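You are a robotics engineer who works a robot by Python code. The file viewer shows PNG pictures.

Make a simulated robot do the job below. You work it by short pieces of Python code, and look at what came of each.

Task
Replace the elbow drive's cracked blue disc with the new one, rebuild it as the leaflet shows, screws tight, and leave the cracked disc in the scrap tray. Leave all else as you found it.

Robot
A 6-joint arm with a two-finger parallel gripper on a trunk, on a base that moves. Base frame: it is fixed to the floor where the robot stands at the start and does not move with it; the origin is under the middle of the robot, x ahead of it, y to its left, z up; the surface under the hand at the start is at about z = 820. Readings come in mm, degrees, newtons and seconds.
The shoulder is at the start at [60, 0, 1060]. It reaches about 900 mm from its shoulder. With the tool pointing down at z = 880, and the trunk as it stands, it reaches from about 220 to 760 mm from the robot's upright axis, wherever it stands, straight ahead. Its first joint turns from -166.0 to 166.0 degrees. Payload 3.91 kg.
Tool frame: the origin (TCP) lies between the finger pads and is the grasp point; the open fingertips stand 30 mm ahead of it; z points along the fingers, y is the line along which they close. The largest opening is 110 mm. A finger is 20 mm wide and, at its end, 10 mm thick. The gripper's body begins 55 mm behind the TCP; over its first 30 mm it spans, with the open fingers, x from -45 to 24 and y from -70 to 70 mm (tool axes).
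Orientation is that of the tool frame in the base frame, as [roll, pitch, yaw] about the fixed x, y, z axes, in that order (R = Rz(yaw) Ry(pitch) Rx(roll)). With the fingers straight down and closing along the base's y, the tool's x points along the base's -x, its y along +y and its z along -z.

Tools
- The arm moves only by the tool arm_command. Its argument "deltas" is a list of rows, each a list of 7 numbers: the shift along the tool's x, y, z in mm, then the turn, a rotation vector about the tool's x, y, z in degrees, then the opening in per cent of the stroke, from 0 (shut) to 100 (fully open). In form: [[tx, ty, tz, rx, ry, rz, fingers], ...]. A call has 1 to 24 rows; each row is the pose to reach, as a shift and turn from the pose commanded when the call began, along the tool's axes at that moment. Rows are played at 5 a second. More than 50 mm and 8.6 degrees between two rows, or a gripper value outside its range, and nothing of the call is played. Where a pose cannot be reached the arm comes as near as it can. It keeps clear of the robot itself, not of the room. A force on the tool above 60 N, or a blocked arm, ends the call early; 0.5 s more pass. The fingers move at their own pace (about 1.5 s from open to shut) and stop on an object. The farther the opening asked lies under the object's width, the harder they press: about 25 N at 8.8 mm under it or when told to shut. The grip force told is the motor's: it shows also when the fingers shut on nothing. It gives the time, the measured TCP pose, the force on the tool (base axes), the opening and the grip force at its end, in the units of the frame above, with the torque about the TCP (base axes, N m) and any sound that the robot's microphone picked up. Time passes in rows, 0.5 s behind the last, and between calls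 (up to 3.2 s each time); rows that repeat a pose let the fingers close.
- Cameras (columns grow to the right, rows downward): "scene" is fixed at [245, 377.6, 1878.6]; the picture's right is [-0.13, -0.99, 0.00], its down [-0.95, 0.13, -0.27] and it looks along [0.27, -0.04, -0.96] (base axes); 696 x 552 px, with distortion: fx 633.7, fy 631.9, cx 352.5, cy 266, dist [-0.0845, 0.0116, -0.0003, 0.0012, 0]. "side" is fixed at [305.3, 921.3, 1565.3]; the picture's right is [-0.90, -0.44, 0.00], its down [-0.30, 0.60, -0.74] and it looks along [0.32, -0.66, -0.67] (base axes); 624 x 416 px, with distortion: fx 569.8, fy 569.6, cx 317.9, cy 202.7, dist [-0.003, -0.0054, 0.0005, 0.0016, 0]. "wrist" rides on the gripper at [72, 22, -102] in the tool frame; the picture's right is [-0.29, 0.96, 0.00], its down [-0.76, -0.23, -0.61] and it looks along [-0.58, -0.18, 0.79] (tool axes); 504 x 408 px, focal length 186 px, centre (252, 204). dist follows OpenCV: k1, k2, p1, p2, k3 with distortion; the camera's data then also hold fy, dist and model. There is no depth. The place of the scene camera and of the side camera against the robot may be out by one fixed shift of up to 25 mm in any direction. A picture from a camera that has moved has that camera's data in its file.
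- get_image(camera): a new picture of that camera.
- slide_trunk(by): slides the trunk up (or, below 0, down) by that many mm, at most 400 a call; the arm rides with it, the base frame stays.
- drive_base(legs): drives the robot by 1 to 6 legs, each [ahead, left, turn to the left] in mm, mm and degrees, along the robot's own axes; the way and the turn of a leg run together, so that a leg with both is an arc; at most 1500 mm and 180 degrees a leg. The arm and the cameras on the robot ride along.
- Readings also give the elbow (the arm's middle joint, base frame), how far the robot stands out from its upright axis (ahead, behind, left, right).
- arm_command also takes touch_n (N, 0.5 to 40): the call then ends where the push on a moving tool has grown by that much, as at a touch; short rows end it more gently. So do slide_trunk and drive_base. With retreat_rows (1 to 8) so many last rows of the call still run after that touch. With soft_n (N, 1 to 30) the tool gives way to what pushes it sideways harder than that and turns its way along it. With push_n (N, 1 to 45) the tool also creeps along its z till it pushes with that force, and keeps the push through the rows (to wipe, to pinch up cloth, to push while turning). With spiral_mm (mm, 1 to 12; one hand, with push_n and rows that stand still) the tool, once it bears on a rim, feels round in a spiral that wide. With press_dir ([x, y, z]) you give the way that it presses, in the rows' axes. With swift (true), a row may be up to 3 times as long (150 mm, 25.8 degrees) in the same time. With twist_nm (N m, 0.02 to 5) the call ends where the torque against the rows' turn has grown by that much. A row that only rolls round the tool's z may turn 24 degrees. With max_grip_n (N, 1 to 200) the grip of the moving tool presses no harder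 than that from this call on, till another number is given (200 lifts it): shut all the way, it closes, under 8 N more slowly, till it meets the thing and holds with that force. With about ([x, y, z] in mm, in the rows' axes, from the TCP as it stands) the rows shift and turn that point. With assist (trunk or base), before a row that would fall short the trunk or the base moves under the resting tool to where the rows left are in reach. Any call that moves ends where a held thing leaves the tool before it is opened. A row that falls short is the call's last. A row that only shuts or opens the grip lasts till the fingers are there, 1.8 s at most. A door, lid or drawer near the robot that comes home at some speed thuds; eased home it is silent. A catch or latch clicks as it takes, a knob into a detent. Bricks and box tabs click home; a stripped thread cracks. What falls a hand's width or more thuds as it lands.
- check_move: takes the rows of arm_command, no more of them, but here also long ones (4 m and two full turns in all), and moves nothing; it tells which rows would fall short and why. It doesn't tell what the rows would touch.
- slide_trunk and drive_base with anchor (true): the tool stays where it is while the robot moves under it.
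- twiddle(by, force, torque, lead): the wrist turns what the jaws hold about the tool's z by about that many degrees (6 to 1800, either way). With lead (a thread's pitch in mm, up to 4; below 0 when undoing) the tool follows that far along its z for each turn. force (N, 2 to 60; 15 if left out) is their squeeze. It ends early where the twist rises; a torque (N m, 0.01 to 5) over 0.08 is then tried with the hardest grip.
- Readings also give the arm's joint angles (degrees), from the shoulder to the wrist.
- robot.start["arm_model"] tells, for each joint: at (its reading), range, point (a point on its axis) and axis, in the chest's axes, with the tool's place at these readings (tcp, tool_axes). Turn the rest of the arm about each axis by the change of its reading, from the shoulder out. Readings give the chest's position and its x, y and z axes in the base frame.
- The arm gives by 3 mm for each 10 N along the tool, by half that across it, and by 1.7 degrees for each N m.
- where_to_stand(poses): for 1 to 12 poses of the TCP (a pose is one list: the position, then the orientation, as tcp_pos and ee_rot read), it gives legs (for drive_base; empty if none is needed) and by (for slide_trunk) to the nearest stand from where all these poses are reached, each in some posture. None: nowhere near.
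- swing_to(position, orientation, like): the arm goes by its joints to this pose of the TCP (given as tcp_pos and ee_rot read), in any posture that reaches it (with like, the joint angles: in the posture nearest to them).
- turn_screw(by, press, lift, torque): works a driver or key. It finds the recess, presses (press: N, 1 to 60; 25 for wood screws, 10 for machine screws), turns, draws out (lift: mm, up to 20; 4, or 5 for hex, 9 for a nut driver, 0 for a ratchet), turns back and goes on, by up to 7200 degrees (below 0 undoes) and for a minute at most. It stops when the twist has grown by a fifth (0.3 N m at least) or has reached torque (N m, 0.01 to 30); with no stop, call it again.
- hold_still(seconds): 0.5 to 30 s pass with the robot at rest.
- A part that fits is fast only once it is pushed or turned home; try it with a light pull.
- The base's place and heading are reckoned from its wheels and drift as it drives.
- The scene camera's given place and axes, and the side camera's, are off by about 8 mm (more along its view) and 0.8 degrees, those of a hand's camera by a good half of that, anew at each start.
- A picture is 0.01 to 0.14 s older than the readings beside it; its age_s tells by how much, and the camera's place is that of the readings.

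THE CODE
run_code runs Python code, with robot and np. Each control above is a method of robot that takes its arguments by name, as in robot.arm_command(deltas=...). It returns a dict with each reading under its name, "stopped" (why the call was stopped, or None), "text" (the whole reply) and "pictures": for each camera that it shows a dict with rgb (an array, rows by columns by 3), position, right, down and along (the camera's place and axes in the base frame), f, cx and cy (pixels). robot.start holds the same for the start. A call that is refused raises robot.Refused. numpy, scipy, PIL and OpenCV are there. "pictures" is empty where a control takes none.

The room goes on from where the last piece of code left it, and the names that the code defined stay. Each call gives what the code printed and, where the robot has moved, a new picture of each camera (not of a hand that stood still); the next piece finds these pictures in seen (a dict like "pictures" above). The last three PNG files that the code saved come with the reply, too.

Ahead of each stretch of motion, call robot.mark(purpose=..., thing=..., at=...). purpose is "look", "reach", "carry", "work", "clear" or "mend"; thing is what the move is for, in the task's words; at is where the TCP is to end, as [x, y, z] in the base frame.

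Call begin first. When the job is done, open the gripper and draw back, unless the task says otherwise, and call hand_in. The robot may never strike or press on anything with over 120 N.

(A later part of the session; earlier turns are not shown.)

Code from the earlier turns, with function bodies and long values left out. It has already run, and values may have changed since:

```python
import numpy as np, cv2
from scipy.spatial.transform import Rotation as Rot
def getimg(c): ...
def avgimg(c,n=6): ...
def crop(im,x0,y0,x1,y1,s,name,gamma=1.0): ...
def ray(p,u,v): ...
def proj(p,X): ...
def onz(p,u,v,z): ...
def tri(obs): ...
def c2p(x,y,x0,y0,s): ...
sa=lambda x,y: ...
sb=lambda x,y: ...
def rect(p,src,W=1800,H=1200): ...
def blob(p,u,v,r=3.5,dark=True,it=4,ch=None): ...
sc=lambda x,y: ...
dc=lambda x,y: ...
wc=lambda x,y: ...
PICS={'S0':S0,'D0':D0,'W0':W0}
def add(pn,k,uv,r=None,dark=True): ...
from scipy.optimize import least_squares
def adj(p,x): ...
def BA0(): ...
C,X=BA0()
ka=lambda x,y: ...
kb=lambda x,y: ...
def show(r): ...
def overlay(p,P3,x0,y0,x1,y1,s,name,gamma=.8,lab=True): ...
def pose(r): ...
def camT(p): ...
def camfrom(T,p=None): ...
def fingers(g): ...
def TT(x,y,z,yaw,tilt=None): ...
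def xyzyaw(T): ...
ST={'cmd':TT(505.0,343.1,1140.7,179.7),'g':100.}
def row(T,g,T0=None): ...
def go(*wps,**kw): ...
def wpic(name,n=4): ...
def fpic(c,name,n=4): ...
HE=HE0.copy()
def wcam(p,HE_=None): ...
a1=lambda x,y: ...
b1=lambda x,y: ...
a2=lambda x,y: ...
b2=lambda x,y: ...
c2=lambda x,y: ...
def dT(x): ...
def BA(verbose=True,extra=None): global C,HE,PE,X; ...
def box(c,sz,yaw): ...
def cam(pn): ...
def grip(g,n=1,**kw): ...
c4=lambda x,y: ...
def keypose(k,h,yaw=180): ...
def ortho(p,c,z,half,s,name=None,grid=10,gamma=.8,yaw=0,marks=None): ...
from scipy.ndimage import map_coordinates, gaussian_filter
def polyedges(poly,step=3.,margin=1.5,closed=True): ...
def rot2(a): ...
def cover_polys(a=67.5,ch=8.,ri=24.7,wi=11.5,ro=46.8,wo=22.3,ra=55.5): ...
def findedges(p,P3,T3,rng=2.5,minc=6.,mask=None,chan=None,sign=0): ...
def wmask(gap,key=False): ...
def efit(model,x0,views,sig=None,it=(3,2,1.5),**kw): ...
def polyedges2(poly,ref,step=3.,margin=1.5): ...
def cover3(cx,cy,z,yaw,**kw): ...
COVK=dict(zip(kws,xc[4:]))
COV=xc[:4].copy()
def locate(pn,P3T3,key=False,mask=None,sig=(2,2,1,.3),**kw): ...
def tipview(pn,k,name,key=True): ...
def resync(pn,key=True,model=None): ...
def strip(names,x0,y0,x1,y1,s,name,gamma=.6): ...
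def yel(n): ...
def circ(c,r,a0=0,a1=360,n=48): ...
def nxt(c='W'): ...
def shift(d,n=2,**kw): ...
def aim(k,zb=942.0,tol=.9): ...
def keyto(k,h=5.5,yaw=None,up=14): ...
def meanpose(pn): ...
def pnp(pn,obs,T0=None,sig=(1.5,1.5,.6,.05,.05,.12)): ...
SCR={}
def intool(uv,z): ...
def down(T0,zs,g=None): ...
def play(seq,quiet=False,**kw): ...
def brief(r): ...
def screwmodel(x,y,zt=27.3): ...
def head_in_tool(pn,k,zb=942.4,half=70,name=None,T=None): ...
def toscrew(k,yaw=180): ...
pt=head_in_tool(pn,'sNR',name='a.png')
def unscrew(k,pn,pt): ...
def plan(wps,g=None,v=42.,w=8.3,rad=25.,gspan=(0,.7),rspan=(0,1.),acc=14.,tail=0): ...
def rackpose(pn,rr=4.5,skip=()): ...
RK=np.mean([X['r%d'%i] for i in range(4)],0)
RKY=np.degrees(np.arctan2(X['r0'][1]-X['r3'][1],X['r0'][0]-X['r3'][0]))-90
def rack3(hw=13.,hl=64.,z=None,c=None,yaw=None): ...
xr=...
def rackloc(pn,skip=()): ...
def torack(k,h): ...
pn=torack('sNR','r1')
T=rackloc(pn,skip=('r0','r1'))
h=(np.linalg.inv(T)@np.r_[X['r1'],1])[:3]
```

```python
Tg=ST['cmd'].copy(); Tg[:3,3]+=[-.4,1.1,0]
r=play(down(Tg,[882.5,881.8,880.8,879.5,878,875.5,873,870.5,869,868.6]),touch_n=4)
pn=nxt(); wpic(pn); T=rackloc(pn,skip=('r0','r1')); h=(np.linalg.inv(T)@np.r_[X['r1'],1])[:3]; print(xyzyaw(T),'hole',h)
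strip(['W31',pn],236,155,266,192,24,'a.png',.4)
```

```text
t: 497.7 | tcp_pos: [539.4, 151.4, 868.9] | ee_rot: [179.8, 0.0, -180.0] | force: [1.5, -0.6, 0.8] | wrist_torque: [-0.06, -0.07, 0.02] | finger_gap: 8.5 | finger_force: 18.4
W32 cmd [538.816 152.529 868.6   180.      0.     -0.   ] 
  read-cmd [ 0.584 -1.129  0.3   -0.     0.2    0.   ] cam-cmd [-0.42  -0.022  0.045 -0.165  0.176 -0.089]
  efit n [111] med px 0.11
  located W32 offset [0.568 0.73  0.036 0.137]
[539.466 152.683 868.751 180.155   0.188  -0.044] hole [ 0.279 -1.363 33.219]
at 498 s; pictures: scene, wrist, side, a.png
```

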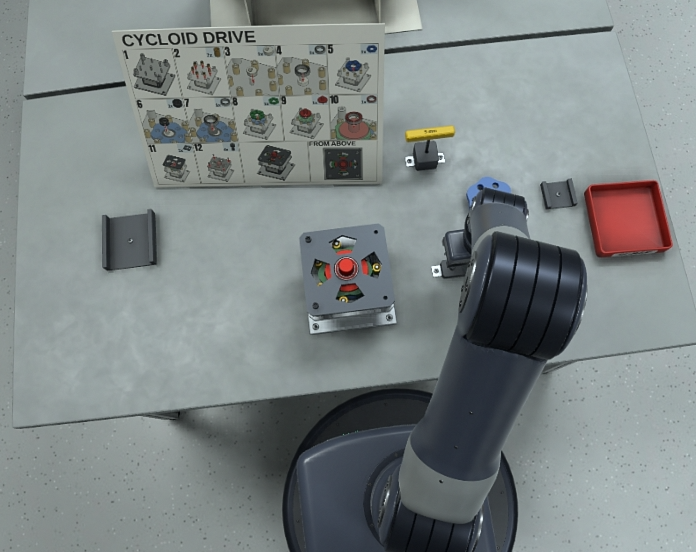

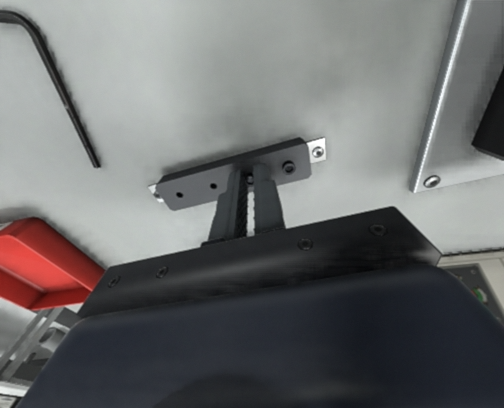

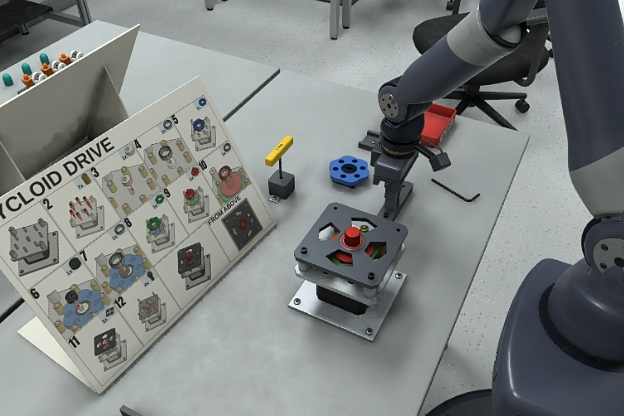

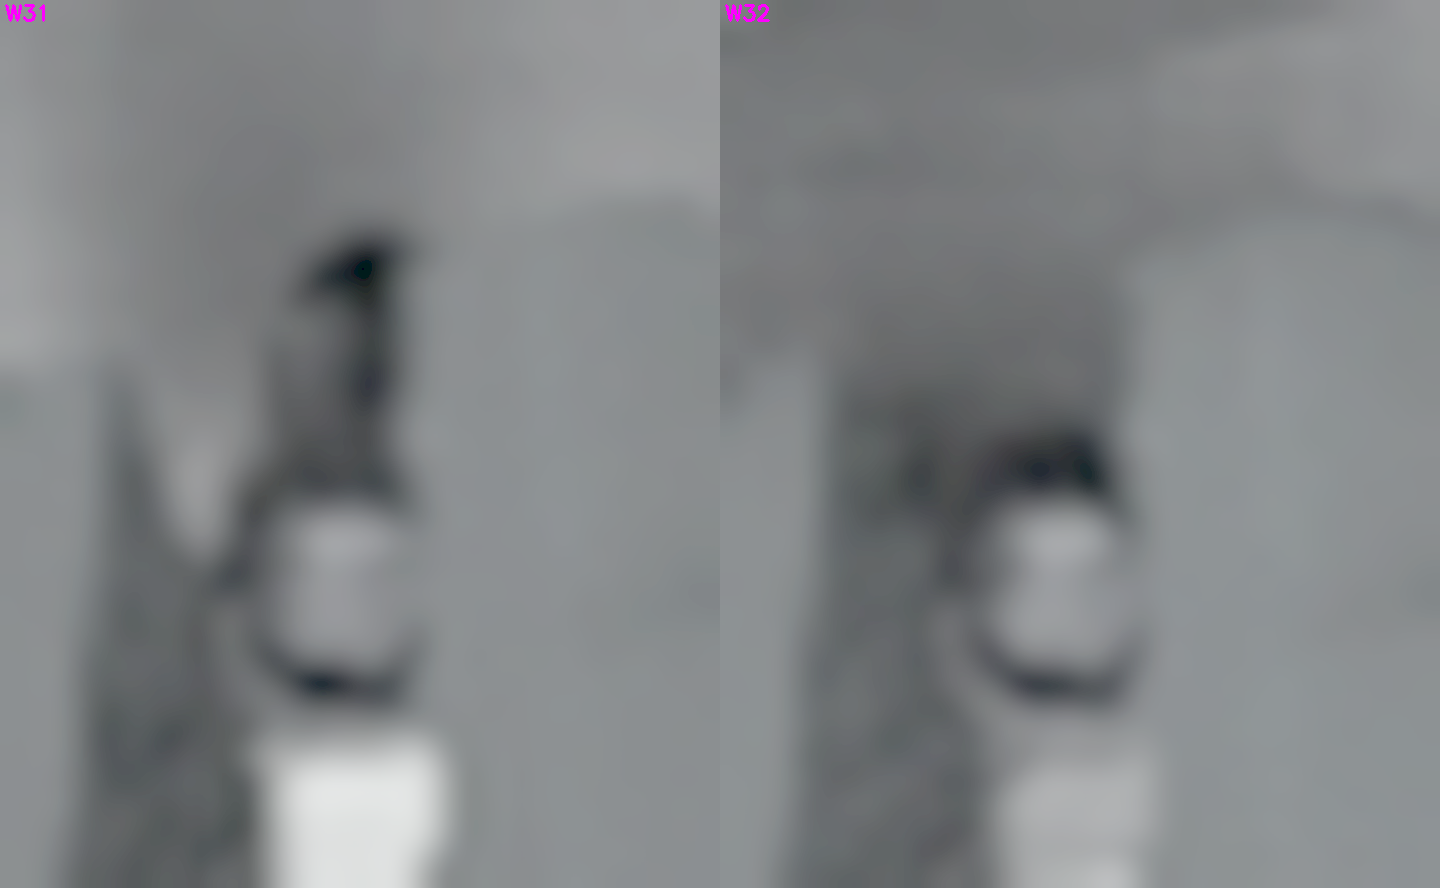

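```python
HE[:3,3]+=[-.1,.4,0]; HREF=np.array([0.,0.])
ST['cmd']=T.copy(); ST['cmd'][:2,3]+=[.2,-.7]
robot.mark(purpose='clear',thing='cover screw in the rack',at=[*X['r1'][:2],900])
r=grip(15)
def toscrew(k,yaw=180):
    robot.mark(purpose='reach',thing='next cover screw',at=[*SCR[k],973.2])
    a=ST['cmd'].copy(); a[2,3]=975
    zc=1000 if k in('sNR','sFR') else 1008
    r=go(a,TT(SCR[k][0]*.7+a[0,3]*.3,262,zc,0),TT(*SCR[k],zc,0),TT(*SCR[k],979,yaw),g=21,gspan=(.1,.5),rad=22,acc=10)
    pn=nxt(); wpic(pn); return pn
pn=toscrew('sNL'); pt=head_in_tool(pn,'sNL',name='a.png')
if np.linalg.norm(pt[:2])<3: r=unscrew('sNL',pn,pt)
```

```text
t: 498.5 | tcp_pos: [538.4, 152.4, 867.8] | ee_rot: [179.8, 0.0, -180.0] | force: [0.9, -0.6, -0.1] | mean force: [1.12, -0.72, 0.3] | wrist_torque: [0.0, 0.0, -0.02] | finger_gap: 16.5 | finger_force: 0.0
t: 501.7 | tcp_pos: [479.8, 421.0, 977.3] | ee_rot: [-179.8, 0.2, -180.0] | force: [0.0, -0.3, 0.6] | wrist_torque: [0.0, 0.02, -0.02] | finger_gap: 22.6 | finger_force: 0.0
W33 cmd [479.505 419.433 979.    180.      0.     -0.   ] 
  read-cmd [ 0.295  1.567 -1.7    0.    -0.2   -0.2  ] cam-cmd [-0.397 -0.029 -0.602 -0.099 -0.208 -0.251]
  efit n [21] med px 0.21
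W33 sNL head in tool [ 0.395  0.246 33.331] z used 978.23
  efit n [108] med px 0.12
  located W33 offset [ 1.055 -0.406 -1.544 -0.272]
by cover [ 1.185  0.518 32.45 ] by head [ 0.395  0.246 33.331]
t: 502.5 | tcp_pos: [479.9, 421.6, 972.4] | ee_rot: [-179.8, 0.2, -180.0] | force: [-0.5, 1.1, 1.7] | wrist_torque: [0.02, 0.1, 0.01] | finger_gap: 16.6 | finger_force: 0.1
t: 571.3 | tcp_pos: [479.9, 419.6, 976.5] | ee_rot: [179.7, 0.5, -9.1] | force: [-0.2, 0.0, -0.2] | mean force: [-0.29, 0.3, 0.16] | wrist_torque: [-0.01, -0.01, 0.02] | finger_gap: 16.9 | finger_force: 0.1 | fingers rolled: -1070.0 | strokes: 7
t: 610.5 | tcp_pos: [478.6, 421.5, 983.5] | ee_rot: [179.6, 0.1, -9.0] | force: [0.4, 0.1, 0.6] | wrist_torque: [-0.01, -0.01, 0.0] | finger_gap: 8.4 | finger_force: 18.9 | fingers rolled: -540.0 | strokes: 4 | stopped: it has come off its thread and is still held
W34 cmd [478.6   421.5   983.5   351.     -0.379   0.161] 
  read-cmd [0. 0. 0. 0. 0. 0.] cam-cmd [-0.089 -1.743 -0.297 -0.159  0.086  0.068]
at 611 s; pictures: scene, wrist, side, a.png
```

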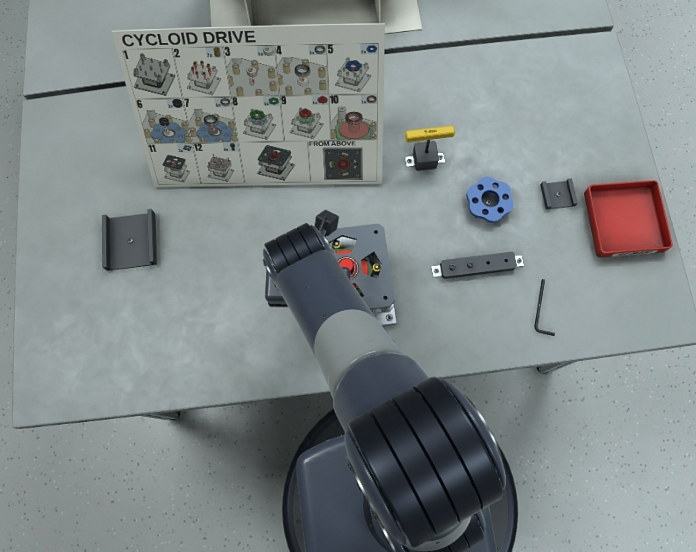

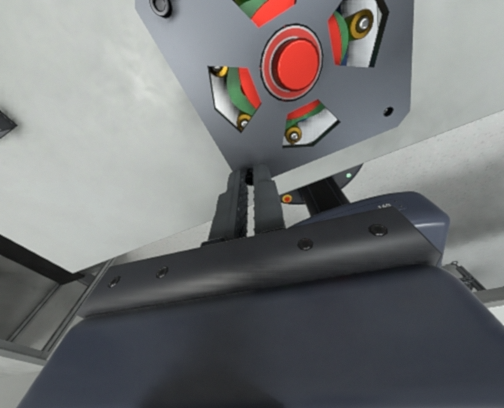

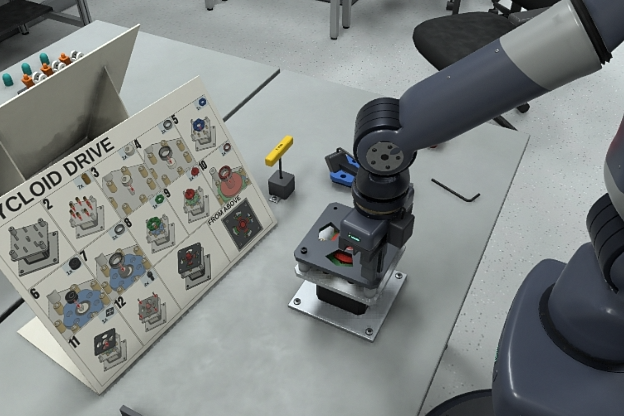

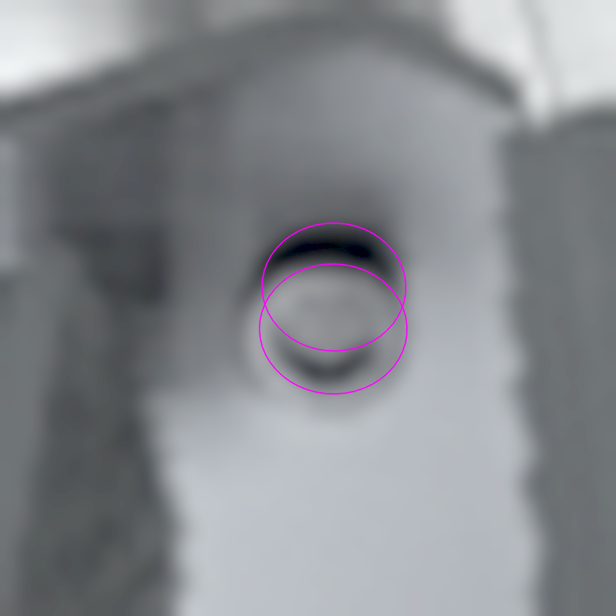

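```python
p=PICS['W34']; p['cmd']=meanpose('W34'); T=locate('W34',cover3(*COV,**COVK)); ST['cmd']=T; print(xyzyaw(T))
pn=torack('sNL','r2')
T=rackloc(pn,skip=('r0','r1','r2')); h=(np.linalg.inv(T)@np.r_[X['r2'],1])[:3]; print(xyzyaw(T),'hole',h)
strip(['W31',pn],236,155,266,192,24,'a.png',.4)
```

```text
efit n [208] med px 0.13
  located W34 offset [ 0.545 -0.848 -0.02  -0.255]
[479.1   419.781 983.332 350.765  -0.336   0.196]
t: 615.6 | tcp_pos: [540.7, 119.9, 881.7] | ee_rot: [179.6, -0.2, -179.6] | force: [-1.2, 0.2, 0.4] | wrist_torque: [-0.02, -0.02, -0.02] | finger_gap: 8.4 | finger_force: 18.0
W35 cmd [538.815 119.411 883.    180.      0.     -0.   ] 
  read-cmd [ 1.885  0.489 -1.3    0.4    0.399  0.203] cam-cmd [ 1.888 -0.701 -1.101  0.378  0.469  0.023]
  efit n [96] med px 0.11
  located W35 offset [ 0.64   0.354 -0.012  0.196]
[541.342 119.659 882.187 180.685   0.433   0.115] hole [ 2.44  -0.572 46.689]
at 616 s; pictures: scene, wrist, side, a.png
```

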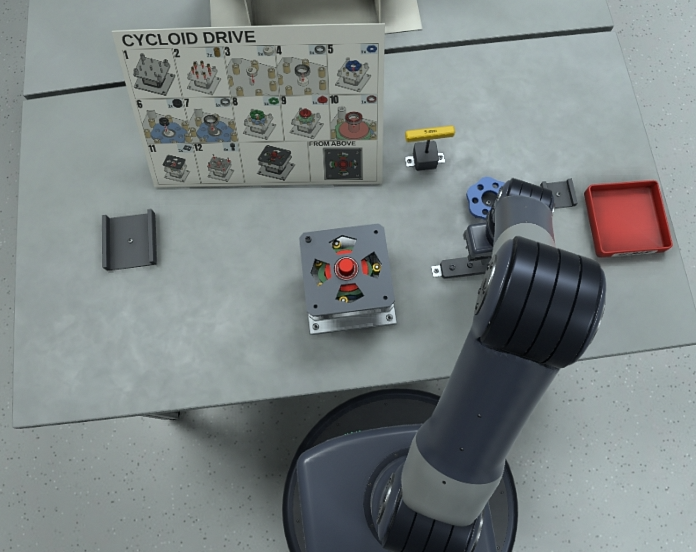

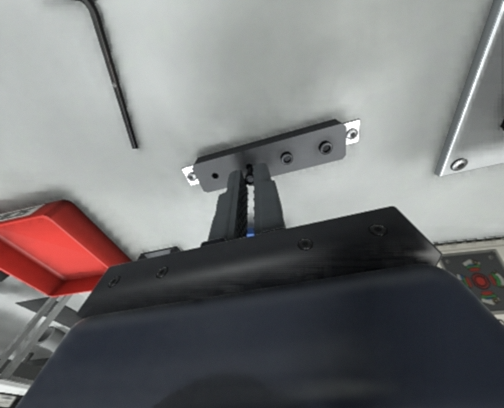

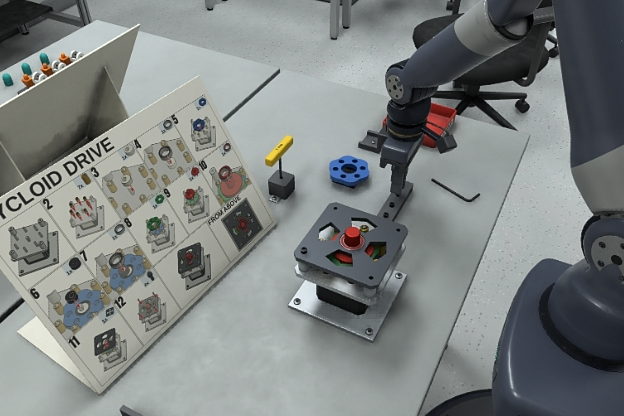

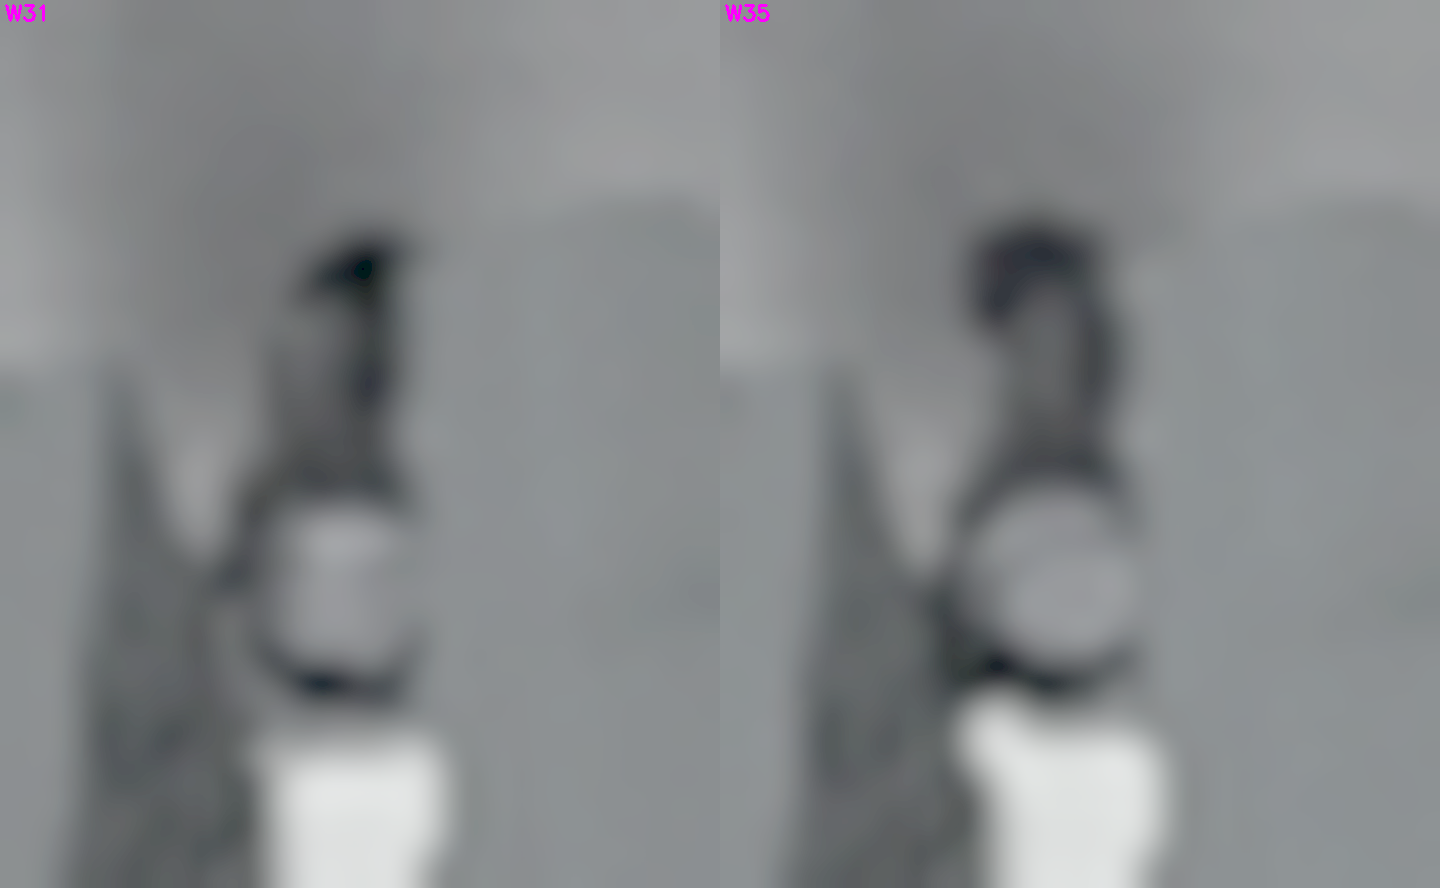

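```python
Tg=ST['cmd'].copy(); Tg[:3,3]+=[-1.6,-.6,0]
r=play(down(Tg,[882.7,882,881,879.5,878,875.5,873,870.5,869,868.6]),touch_n=4)
pn=nxt(); wpic(pn); T=rackloc(pn,skip=('r0','r1','r2')); h=(np.linalg.inv(T)@np.r_[X['r2'],1])[:3]; print(xyzyaw(T),'hole',h)
if not r['stopped']:
    ST['cmd'][:3,3]=T[:3,3]; ST['cmd'][:3,:3]=Rot.from_matrix([T[:3,:3],T[:3,:3],ST['cmd'][:3,:3]]).mean().as_matrix()
    robot.mark(purpose='clear',thing='cover screw in the rack',at=[*X['r2'][:2],900])
    r=grip(15)
    pn=toscrew('sFL'); pt=head_in_tool(pn,'sFL',name='a.png')
```

```text
t: 617.8 | tcp_pos: [540.4, 119.2, 867.4] | ee_rot: [179.6, -0.2, -179.5] | force: [0.0, 0.0, 0.2] | wrist_torque: [0.0, -0.03, 0.01] | finger_gap: 8.4 | finger_force: 17.7
W36 cmd [537.215 118.811 868.6   180.      0.     -0.   ] 
  read-cmd [ 3.185  0.389 -1.2    0.5    0.398  0.203] cam-cmd [ 1.184  1.112 -1.957  0.426  0.385  0.091]
  efit n [86] med px 0.11
  located W36 offset [ 0.866 -0.397  0.563  0.232]
[540.265 119.164 868.11  180.795   0.391   0.15 ] hole [ 1.364  0.043 32.614]
t: 618.5 | tcp_pos: [540.7, 119.2, 867.5] | ee_rot: [179.6, -0.1, -179.9] | force: [0.0, 0.3, -0.4] | mean force: [0.18, 0.15, -0.12] | wrist_torque: [-0.01, 0.01, 0.04] | finger_gap: 16.6 | finger_force: 0.2
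t: 621.9 | tcp_pos: [587.6, 421.0, 977.0] | ee_rot: [-179.7, 0.1, 179.9] | force: [-0.5, 0.2, 0.5] | wrist_torque: [-0.02, 0.0, 0.03] | finger_gap: 22.9 | finger_force: 0.0
W37 cmd [586.969 417.543 979.    180.      0.      0.   ] 
  read-cmd [ 0.631  3.457 -2.    -0.1   -0.3   -0.099] cam-cmd [ 0.258  2.722 -1.12  -0.131 -0.321 -0.044]
  efit n [21] med px 0.15
W37 sFL head in tool [ 1.722 -0.209 33.06 ] z used 977.96
at 622 s; pictures: scene, wrist, side, a.png
```

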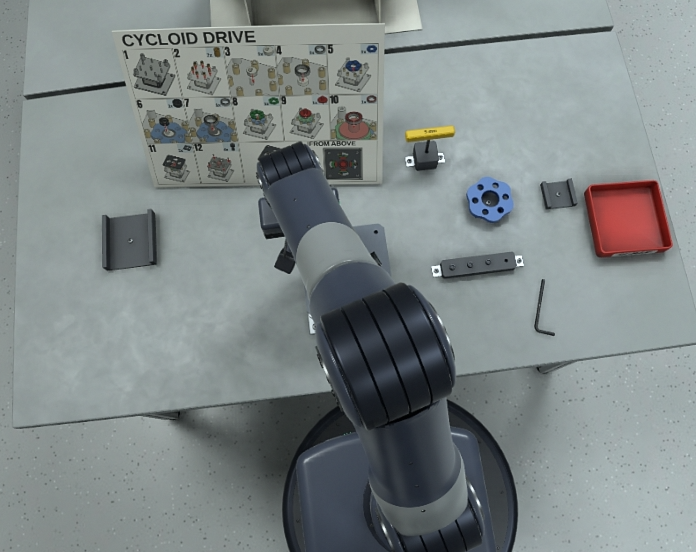

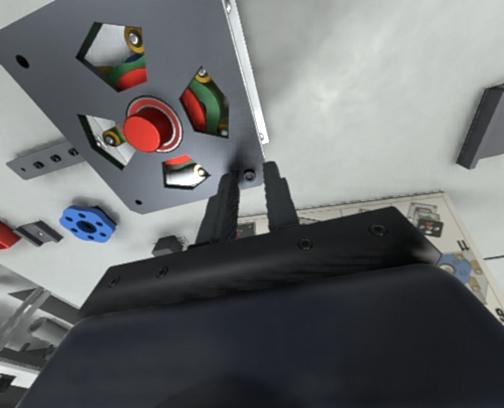

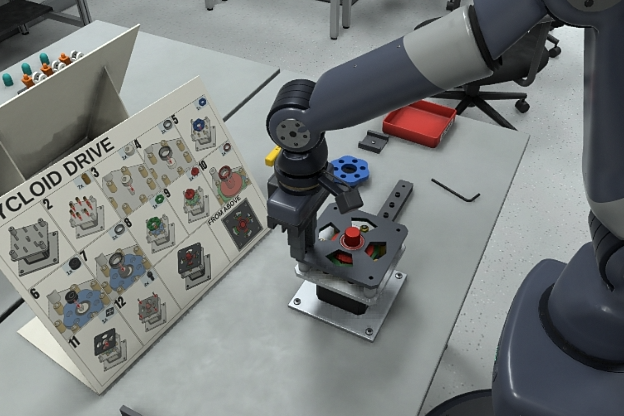

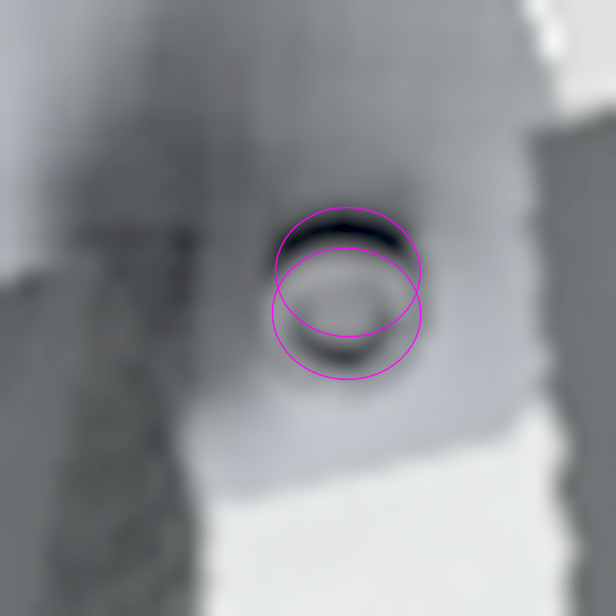

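```python
def unscrew(k,pn,pt):
    p=PICS[pn]; p['cmd0']=p['cmd'].copy(); p['cmd']=meanpose(pn)
    T=locate(pn,cover3(*COV,**COVK),it=(4,3,2,1.5,1)); zr=p['cmd'][2,3]; p['cmd']=p['cmd0']
    pc=(np.linalg.inv(T)@np.r_[SCR[k],945,1])[:3]; print('by cover',pc,'by head',pt,xyzyaw(T))
    e=pt[:2] if np.linalg.norm(pc[:2]-pt[:2])>1.2 else (pt[:2]+pc[:2])/2
    Tg=ST['cmd'].copy(); Tg[:3,3]+=Tg[:3,:2]@e*.7; Tg[2,3]-=(T[2,3]+zr)/2-973.0
    r=play(plan([Tg],acc=3,g=15))
    robot.mark(purpose='work',thing='unscrew the cover screw',at=[*SCR[k],981])
    for i in range(3):
        r=robot.twiddle(by=-1800,force=20,lead=-.75); brief(r)
        if r['stopped']: break
    ST['cmd']=pose(r); ST['g']=0.
    pn=nxt(); wpic(pn); ST['cmd']=meanpose(pn); ST['cmd'][:2,3]=(ST['cmd'][:2,3]+SCR[k])/2
    return r
r=unscrew('sFL',pn,pt)
if r['stopped'] and 'still held' in r['stopped']:
    pn=torack('sFL','r3')
    T=rackloc(pn,skip=('r0','r1','r2','r3')); h=(np.linalg.inv(T)@np.r_[X['r3'],1])[:3]; print(xyzyaw(T),'hole',h)
    strip(['W35',pn],236,155,266,192,24,'a.png',.4)
    overlay(cam(pn),{**{k:circ(X[k],2.75)[0] for k in('r0','r1','r2','r3')},'rk':rack3(xr[0],xr[1],c=RK+[xr[2],xr[3],0])[0]},210,105,410,205,8,'b.png',.5)
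```

```text
efit n [255] med px 0.13
  located W37 offset [ 1.218 -3.152  0.416 -0.112]
by cover [ 1.705  0.237 32.853] by head [ 1.722 -0.209 33.06 ] [588.632 417.48  977.856 179.873  -0.311  -0.071]
t: 622.8 | tcp_pos: [587.4, 419.0, 973.4] | ee_rot: [-179.7, 0.0, 179.9] | force: [0.5, 0.2, -0.2] | wrist_torque: [0.03, 0.01, -0.02] | finger_gap: 16.9 | finger_force: 0.0
t: 688.5 | tcp_pos: [586.9, 418.1, 978.2] | ee_rot: [-179.7, -0.7, -19.5] | force: [-0.8, 0.1, 0.2] | mean force: [0.22, 0.18, -0.03] | wrist_torque: [0.0, -0.03, 0.0] | finger_gap: 15.9 | finger_force: 0.1 | fingers rolled: -1060.0 | strokes: 7
t: 737.6 | tcp_pos: [588.5, 419.7, 986.4] | ee_rot: [-179.4, -0.1, -19.2] | force: [-0.9, -1.0, 0.0] | wrist_torque: [0.01, -0.04, 0.0] | finger_gap: 8.2 | finger_force: 18.1 | fingers rolled: -720.0 | strokes: 5 | stopped: it has come off its thread and is still held
W38 cmd [588.5   419.7   986.4   340.8     0.534  -0.292] 
  read-cmd [0. 0. 0. 0. 0. 0.] cam-cmd [-1.248 -0.62   0.093 -0.049  0.07   0.025]
t: 742.4 | tcp_pos: [537.8, 87.7, 881.8] | ee_rot: [-179.9, 0.1, -179.8] | force: [0.5, -0.8, -0.4] | wrist_torque: [-0.02, 0.01, -0.02] | finger_gap: 8.2 | finger_force: 18.3
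W39 cmd [538.428  87.493 883.    180.      0.      0.   ] 
  read-cmd [-0.628  0.207 -1.2    0.2   -0.1   -0.1  ] cam-cmd [-1.021 -0.985 -0.906 -0.029  0.081 -0.179]
  efit n [76] med px 0.08
  located W39 offset [ 2.483  1.869 -1.969  0.101]
[540.086  88.974 880.329 180.287  -0.009  -0.139] hole [ 1.774 -1.465 44.819]
at 742 s; pictures: scene, wrist, side, a.png, b.png
```

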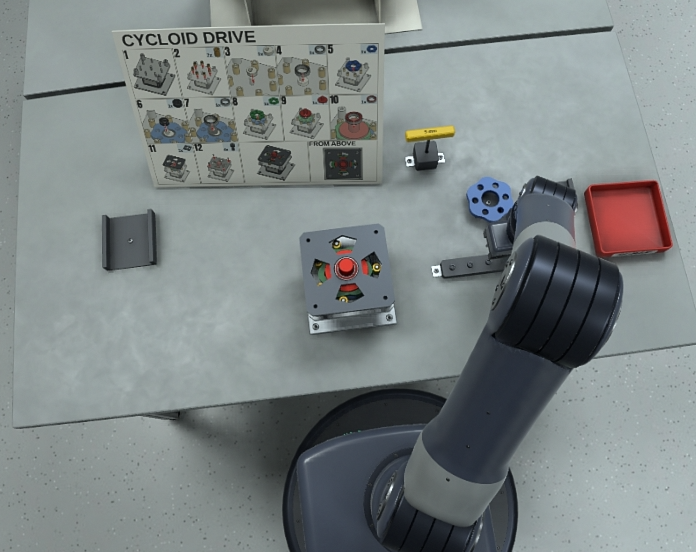

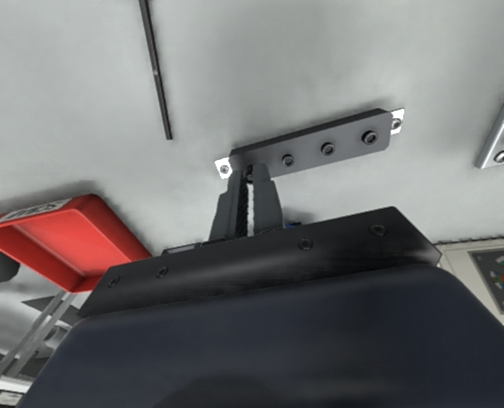

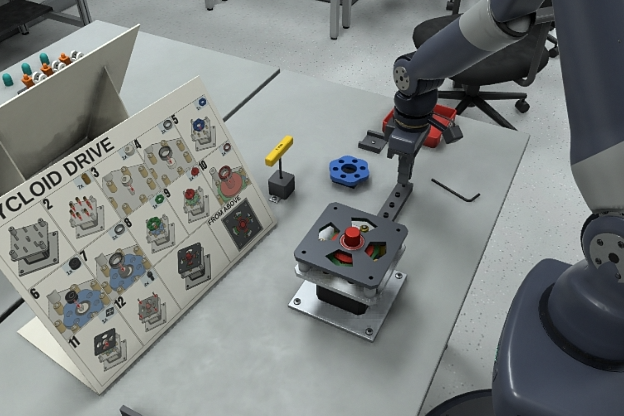

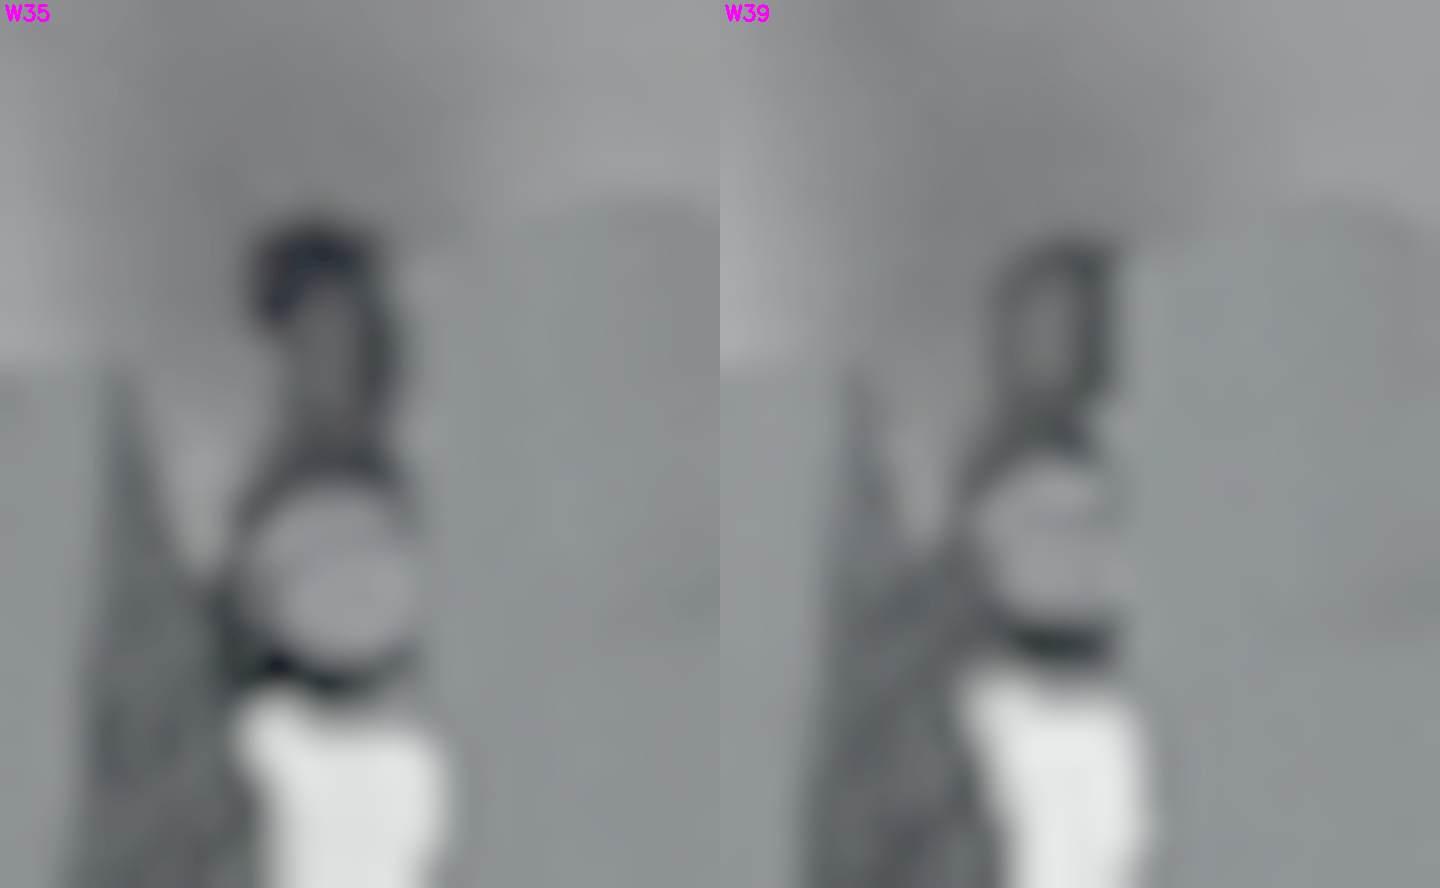

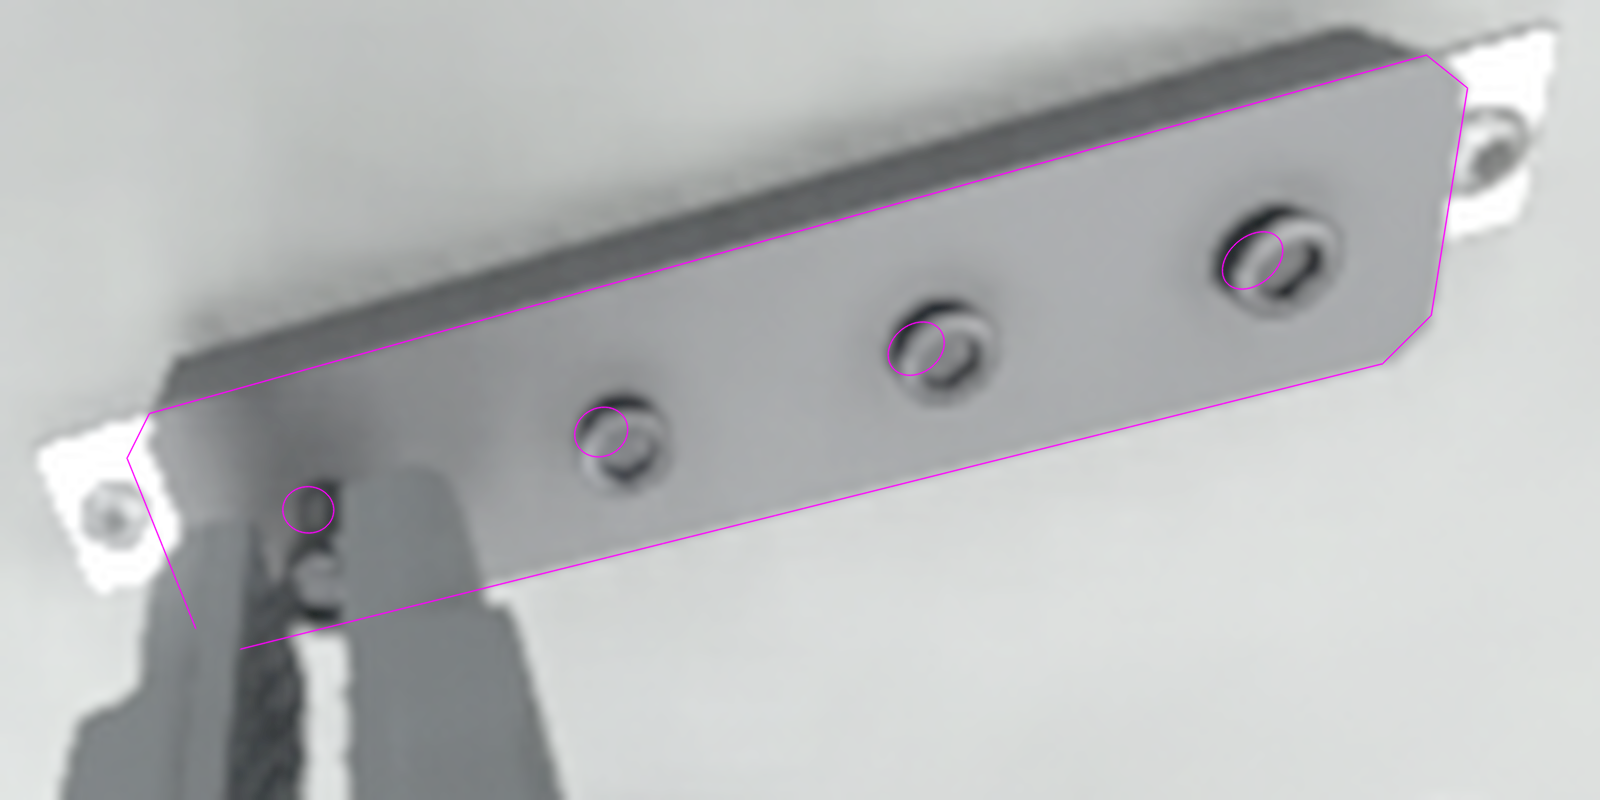

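```python
def efit(model,x0,views,sig=None,it=(3,2,1.5),neff=40,verbose=True,**kw):
    x=np.array(x0,float); x0=x.copy()
    for rng in it:
        P3,T3=model(x); E=[findedges(v(x) if callable(v) else v,P3,T3,rng=rng,mask=m,**kw) for v,m in views]
        def res(x):
            P3,_=model(x); r=[]
            for (v,m),(i,pp,nn) in zip(views,E):
                if len(i): r.append(((proj(v(x) if callable(v) else v,P3[i])-pp)*nn).sum(1))
            return r
        def f(x):
            out=[]
            for r in res(x):
                c=max(.3,rng*.25); out+=list(np.sign(r)*np.sqrt(np.log1p((r/c)**2))*c/.3*min(1,np.sqrt(neff/len(r))))
            if sig is not None: out+=list((x-x0)/np.array(sig))
            return np.array(out)
        x=least_squares(f,x).x
    if verbose: print('  efit n',[len(e[0]) for e in E],'med px',[round(float(np.median(np.abs(r))),2) for r in res(x)])
    return x
for pn in('W24','W27'): T=rackpose_=pnp(pn,rackpose(pn,skip=('r0',)))
xr=efit(lambda x:rack3(x[0],x[1],c=RK+[x[2],x[3],0]),[14.9,63.6,0,0],[(cam('W24'),wmask(8.5)),(cam('W4'),wmask(15,True)),(cam('W27'),wmask(8.5)),(cam('W20'),wmask(8.5))],it=(1.5,1)); print(xr)
def rackloc(pn,skip=(),heads=()):
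    p=PICS[pn]; p['cmd0']=p['cmd'].copy(); p['cmd']=meanpose(pn); p['cmd'][2,3]=(2*p['cmd'][2,3]+p['cmd0'][2,3])/3
    cp=(p['cmd']@HE)[:3,3]
    E=[rack3(xr[0],63.6,c=RK+[xr[2],0,0])]+[circ(X[k],2.55,0,345,24) for k in('r0','r1','r2','r3') if k not in skip and k not in heads]
    for k in heads:
        a=np.degrees(np.arctan2(cp[1]-X[k][1],cp[0]-X[k][0])); E+=[circ(X[k],4.3,a-70,a+70,14),circ(X[k]+[0,0,5],4.2,a+110,a+250,14)]
    T=locate(pn,(np.vstack([e[0] for e in E]),np.vstack([e[1] for e in E])),sig=(2,2,.5,.15),it=(2.5,1.5,1.)); p['cmd']=p['cmd0']; return T
pn='W39'
T=rackloc(pn,skip=('r3',),heads=('r0','r1','r2')); h=(np.linalg.inv(T)@np.r_[X['r3'],1])[:3]; print(xyzyaw(T),'hole',h)
overlay(cam(pn),{**{k:circ(X[k]+[0,0,5],4.25)[0] for k in('r0','r1','r2')},'h':circ(X['r3'],2.75)[0],'rk':rack3(xr[0],63.6,c=RK+[xr[2],0,0])[0]},210,105,410,205,8,'b.png',.5)
```

```text
pnp W24 [ 0.572 -0.322  0.156 -0.003 -0.001  0.013] res [ 0.07 -0.07 -0.05  0.   -0.03  0.13]
pnp W27 [ 0.342  0.148  0.037 -0.001 -0.     0.016] res [ 0.02 -0.08 -0.04 -0.02  0.03  0.13]
  efit n [73, 94, 72, 88] med px [0.1, 0.22, 0.15, 0.45]
[14.837 64.89  -0.271  0.349]
  efit n [146] med px [0.21]
  located W39 offset [ 1.765  0.406 -0.567  0.104]
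[539.368  87.51  881.73  180.289  -0.009  -0.139] hole [ 1.053 -0.005 46.222]
at 742 s; pictures: b.png
```

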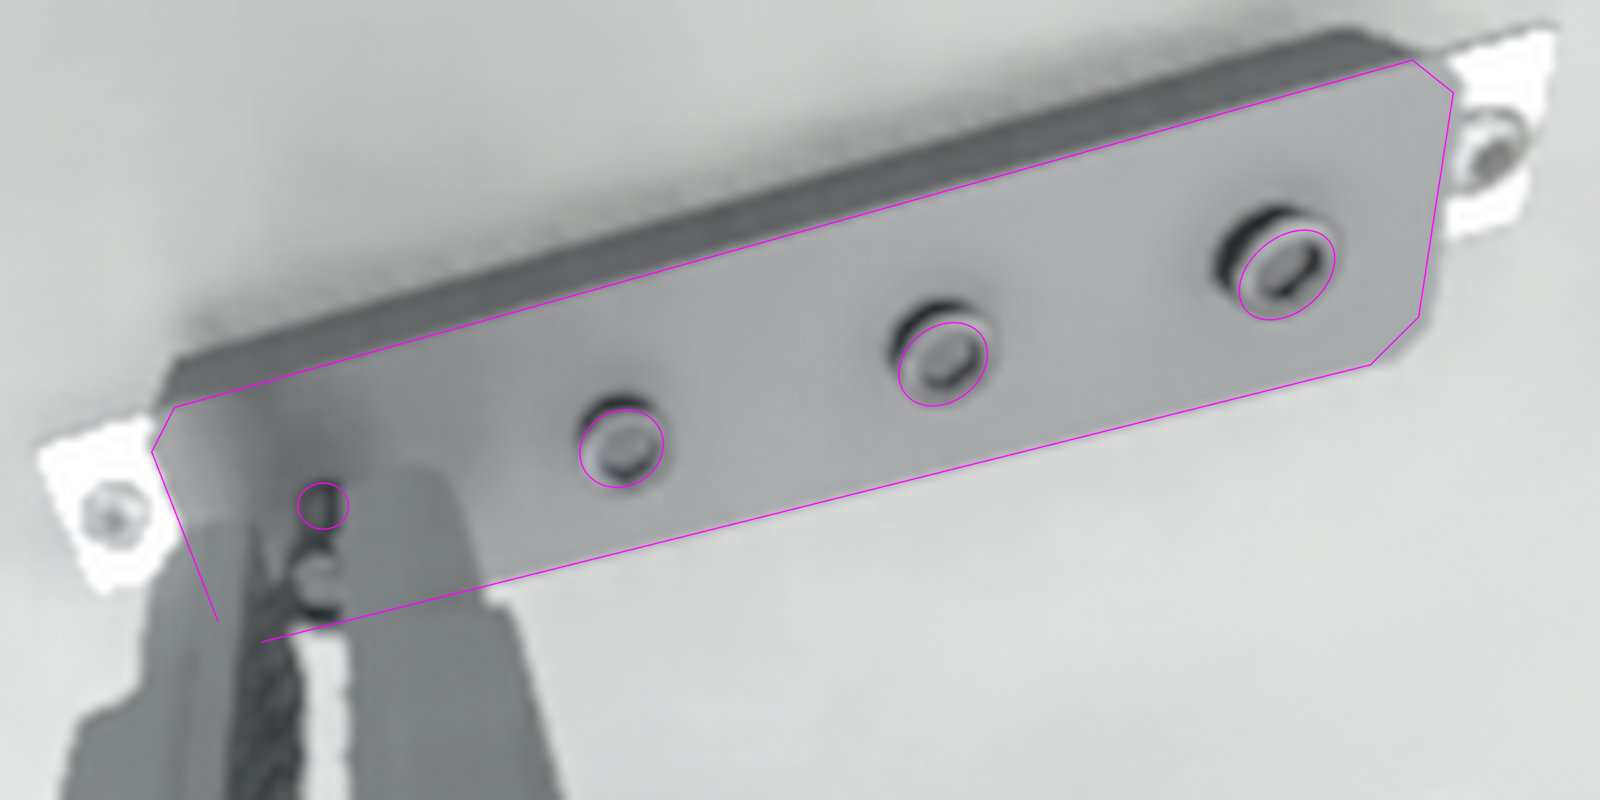

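```python
Tg=ST['cmd'].copy(); Tg[:3,3]+=[-.25,.15,0]
r=play(down(Tg,[882.3,881.3,880,878,875.5,873,871.5,870.5,870]),touch_n=4)
pn=nxt(); wpic(pn); T=rackloc(pn,skip=('r3',),heads=('r0','r1','r2')); h=(np.linalg.inv(T)@np.r_[X['r3'],1])[:3]; print(xyzyaw(T),'hole',h)
strip(['W39',pn],236,155,266,192,24,'a.png',.4)
Sx=fpic('scene','S41')
ortho(cam('S41'),COV[:2],942,75,7,'b.png',yaw=COV[3])
ortho(cam('S0'),np.array([670,738.]),836,70,7,'c.png',yaw=0);
```

```text
t: 744.4 | tcp_pos: [537.9, 87.9, 869.8] | ee_rot: [-179.9, 0.1, -179.8] | force: [-0.2, 0.4, 0.7] | wrist_torque: [-0.02, -0.02, -0.02] | finger_gap: 8.2 | finger_force: 17.7
W40 cmd [538.178  87.643 870.    180.      0.      0.   ] 
  read-cmd [-0.278  0.257 -0.2    0.2   -0.1   -0.1  ] cam-cmd [-0.725 -1.507 -0.05   0.08   0.02  -0.125]
  efit n [144] med px [0.22]
  located W40 offset [ 1.135 -0.402 -0.575  0.066]
[538.812  86.616 869.342 180.306  -0.039  -0.113] hole [ 0.446  0.903 33.835]
at 744 s; pictures: scene, wrist, side, a.png, b.png, c.png
```

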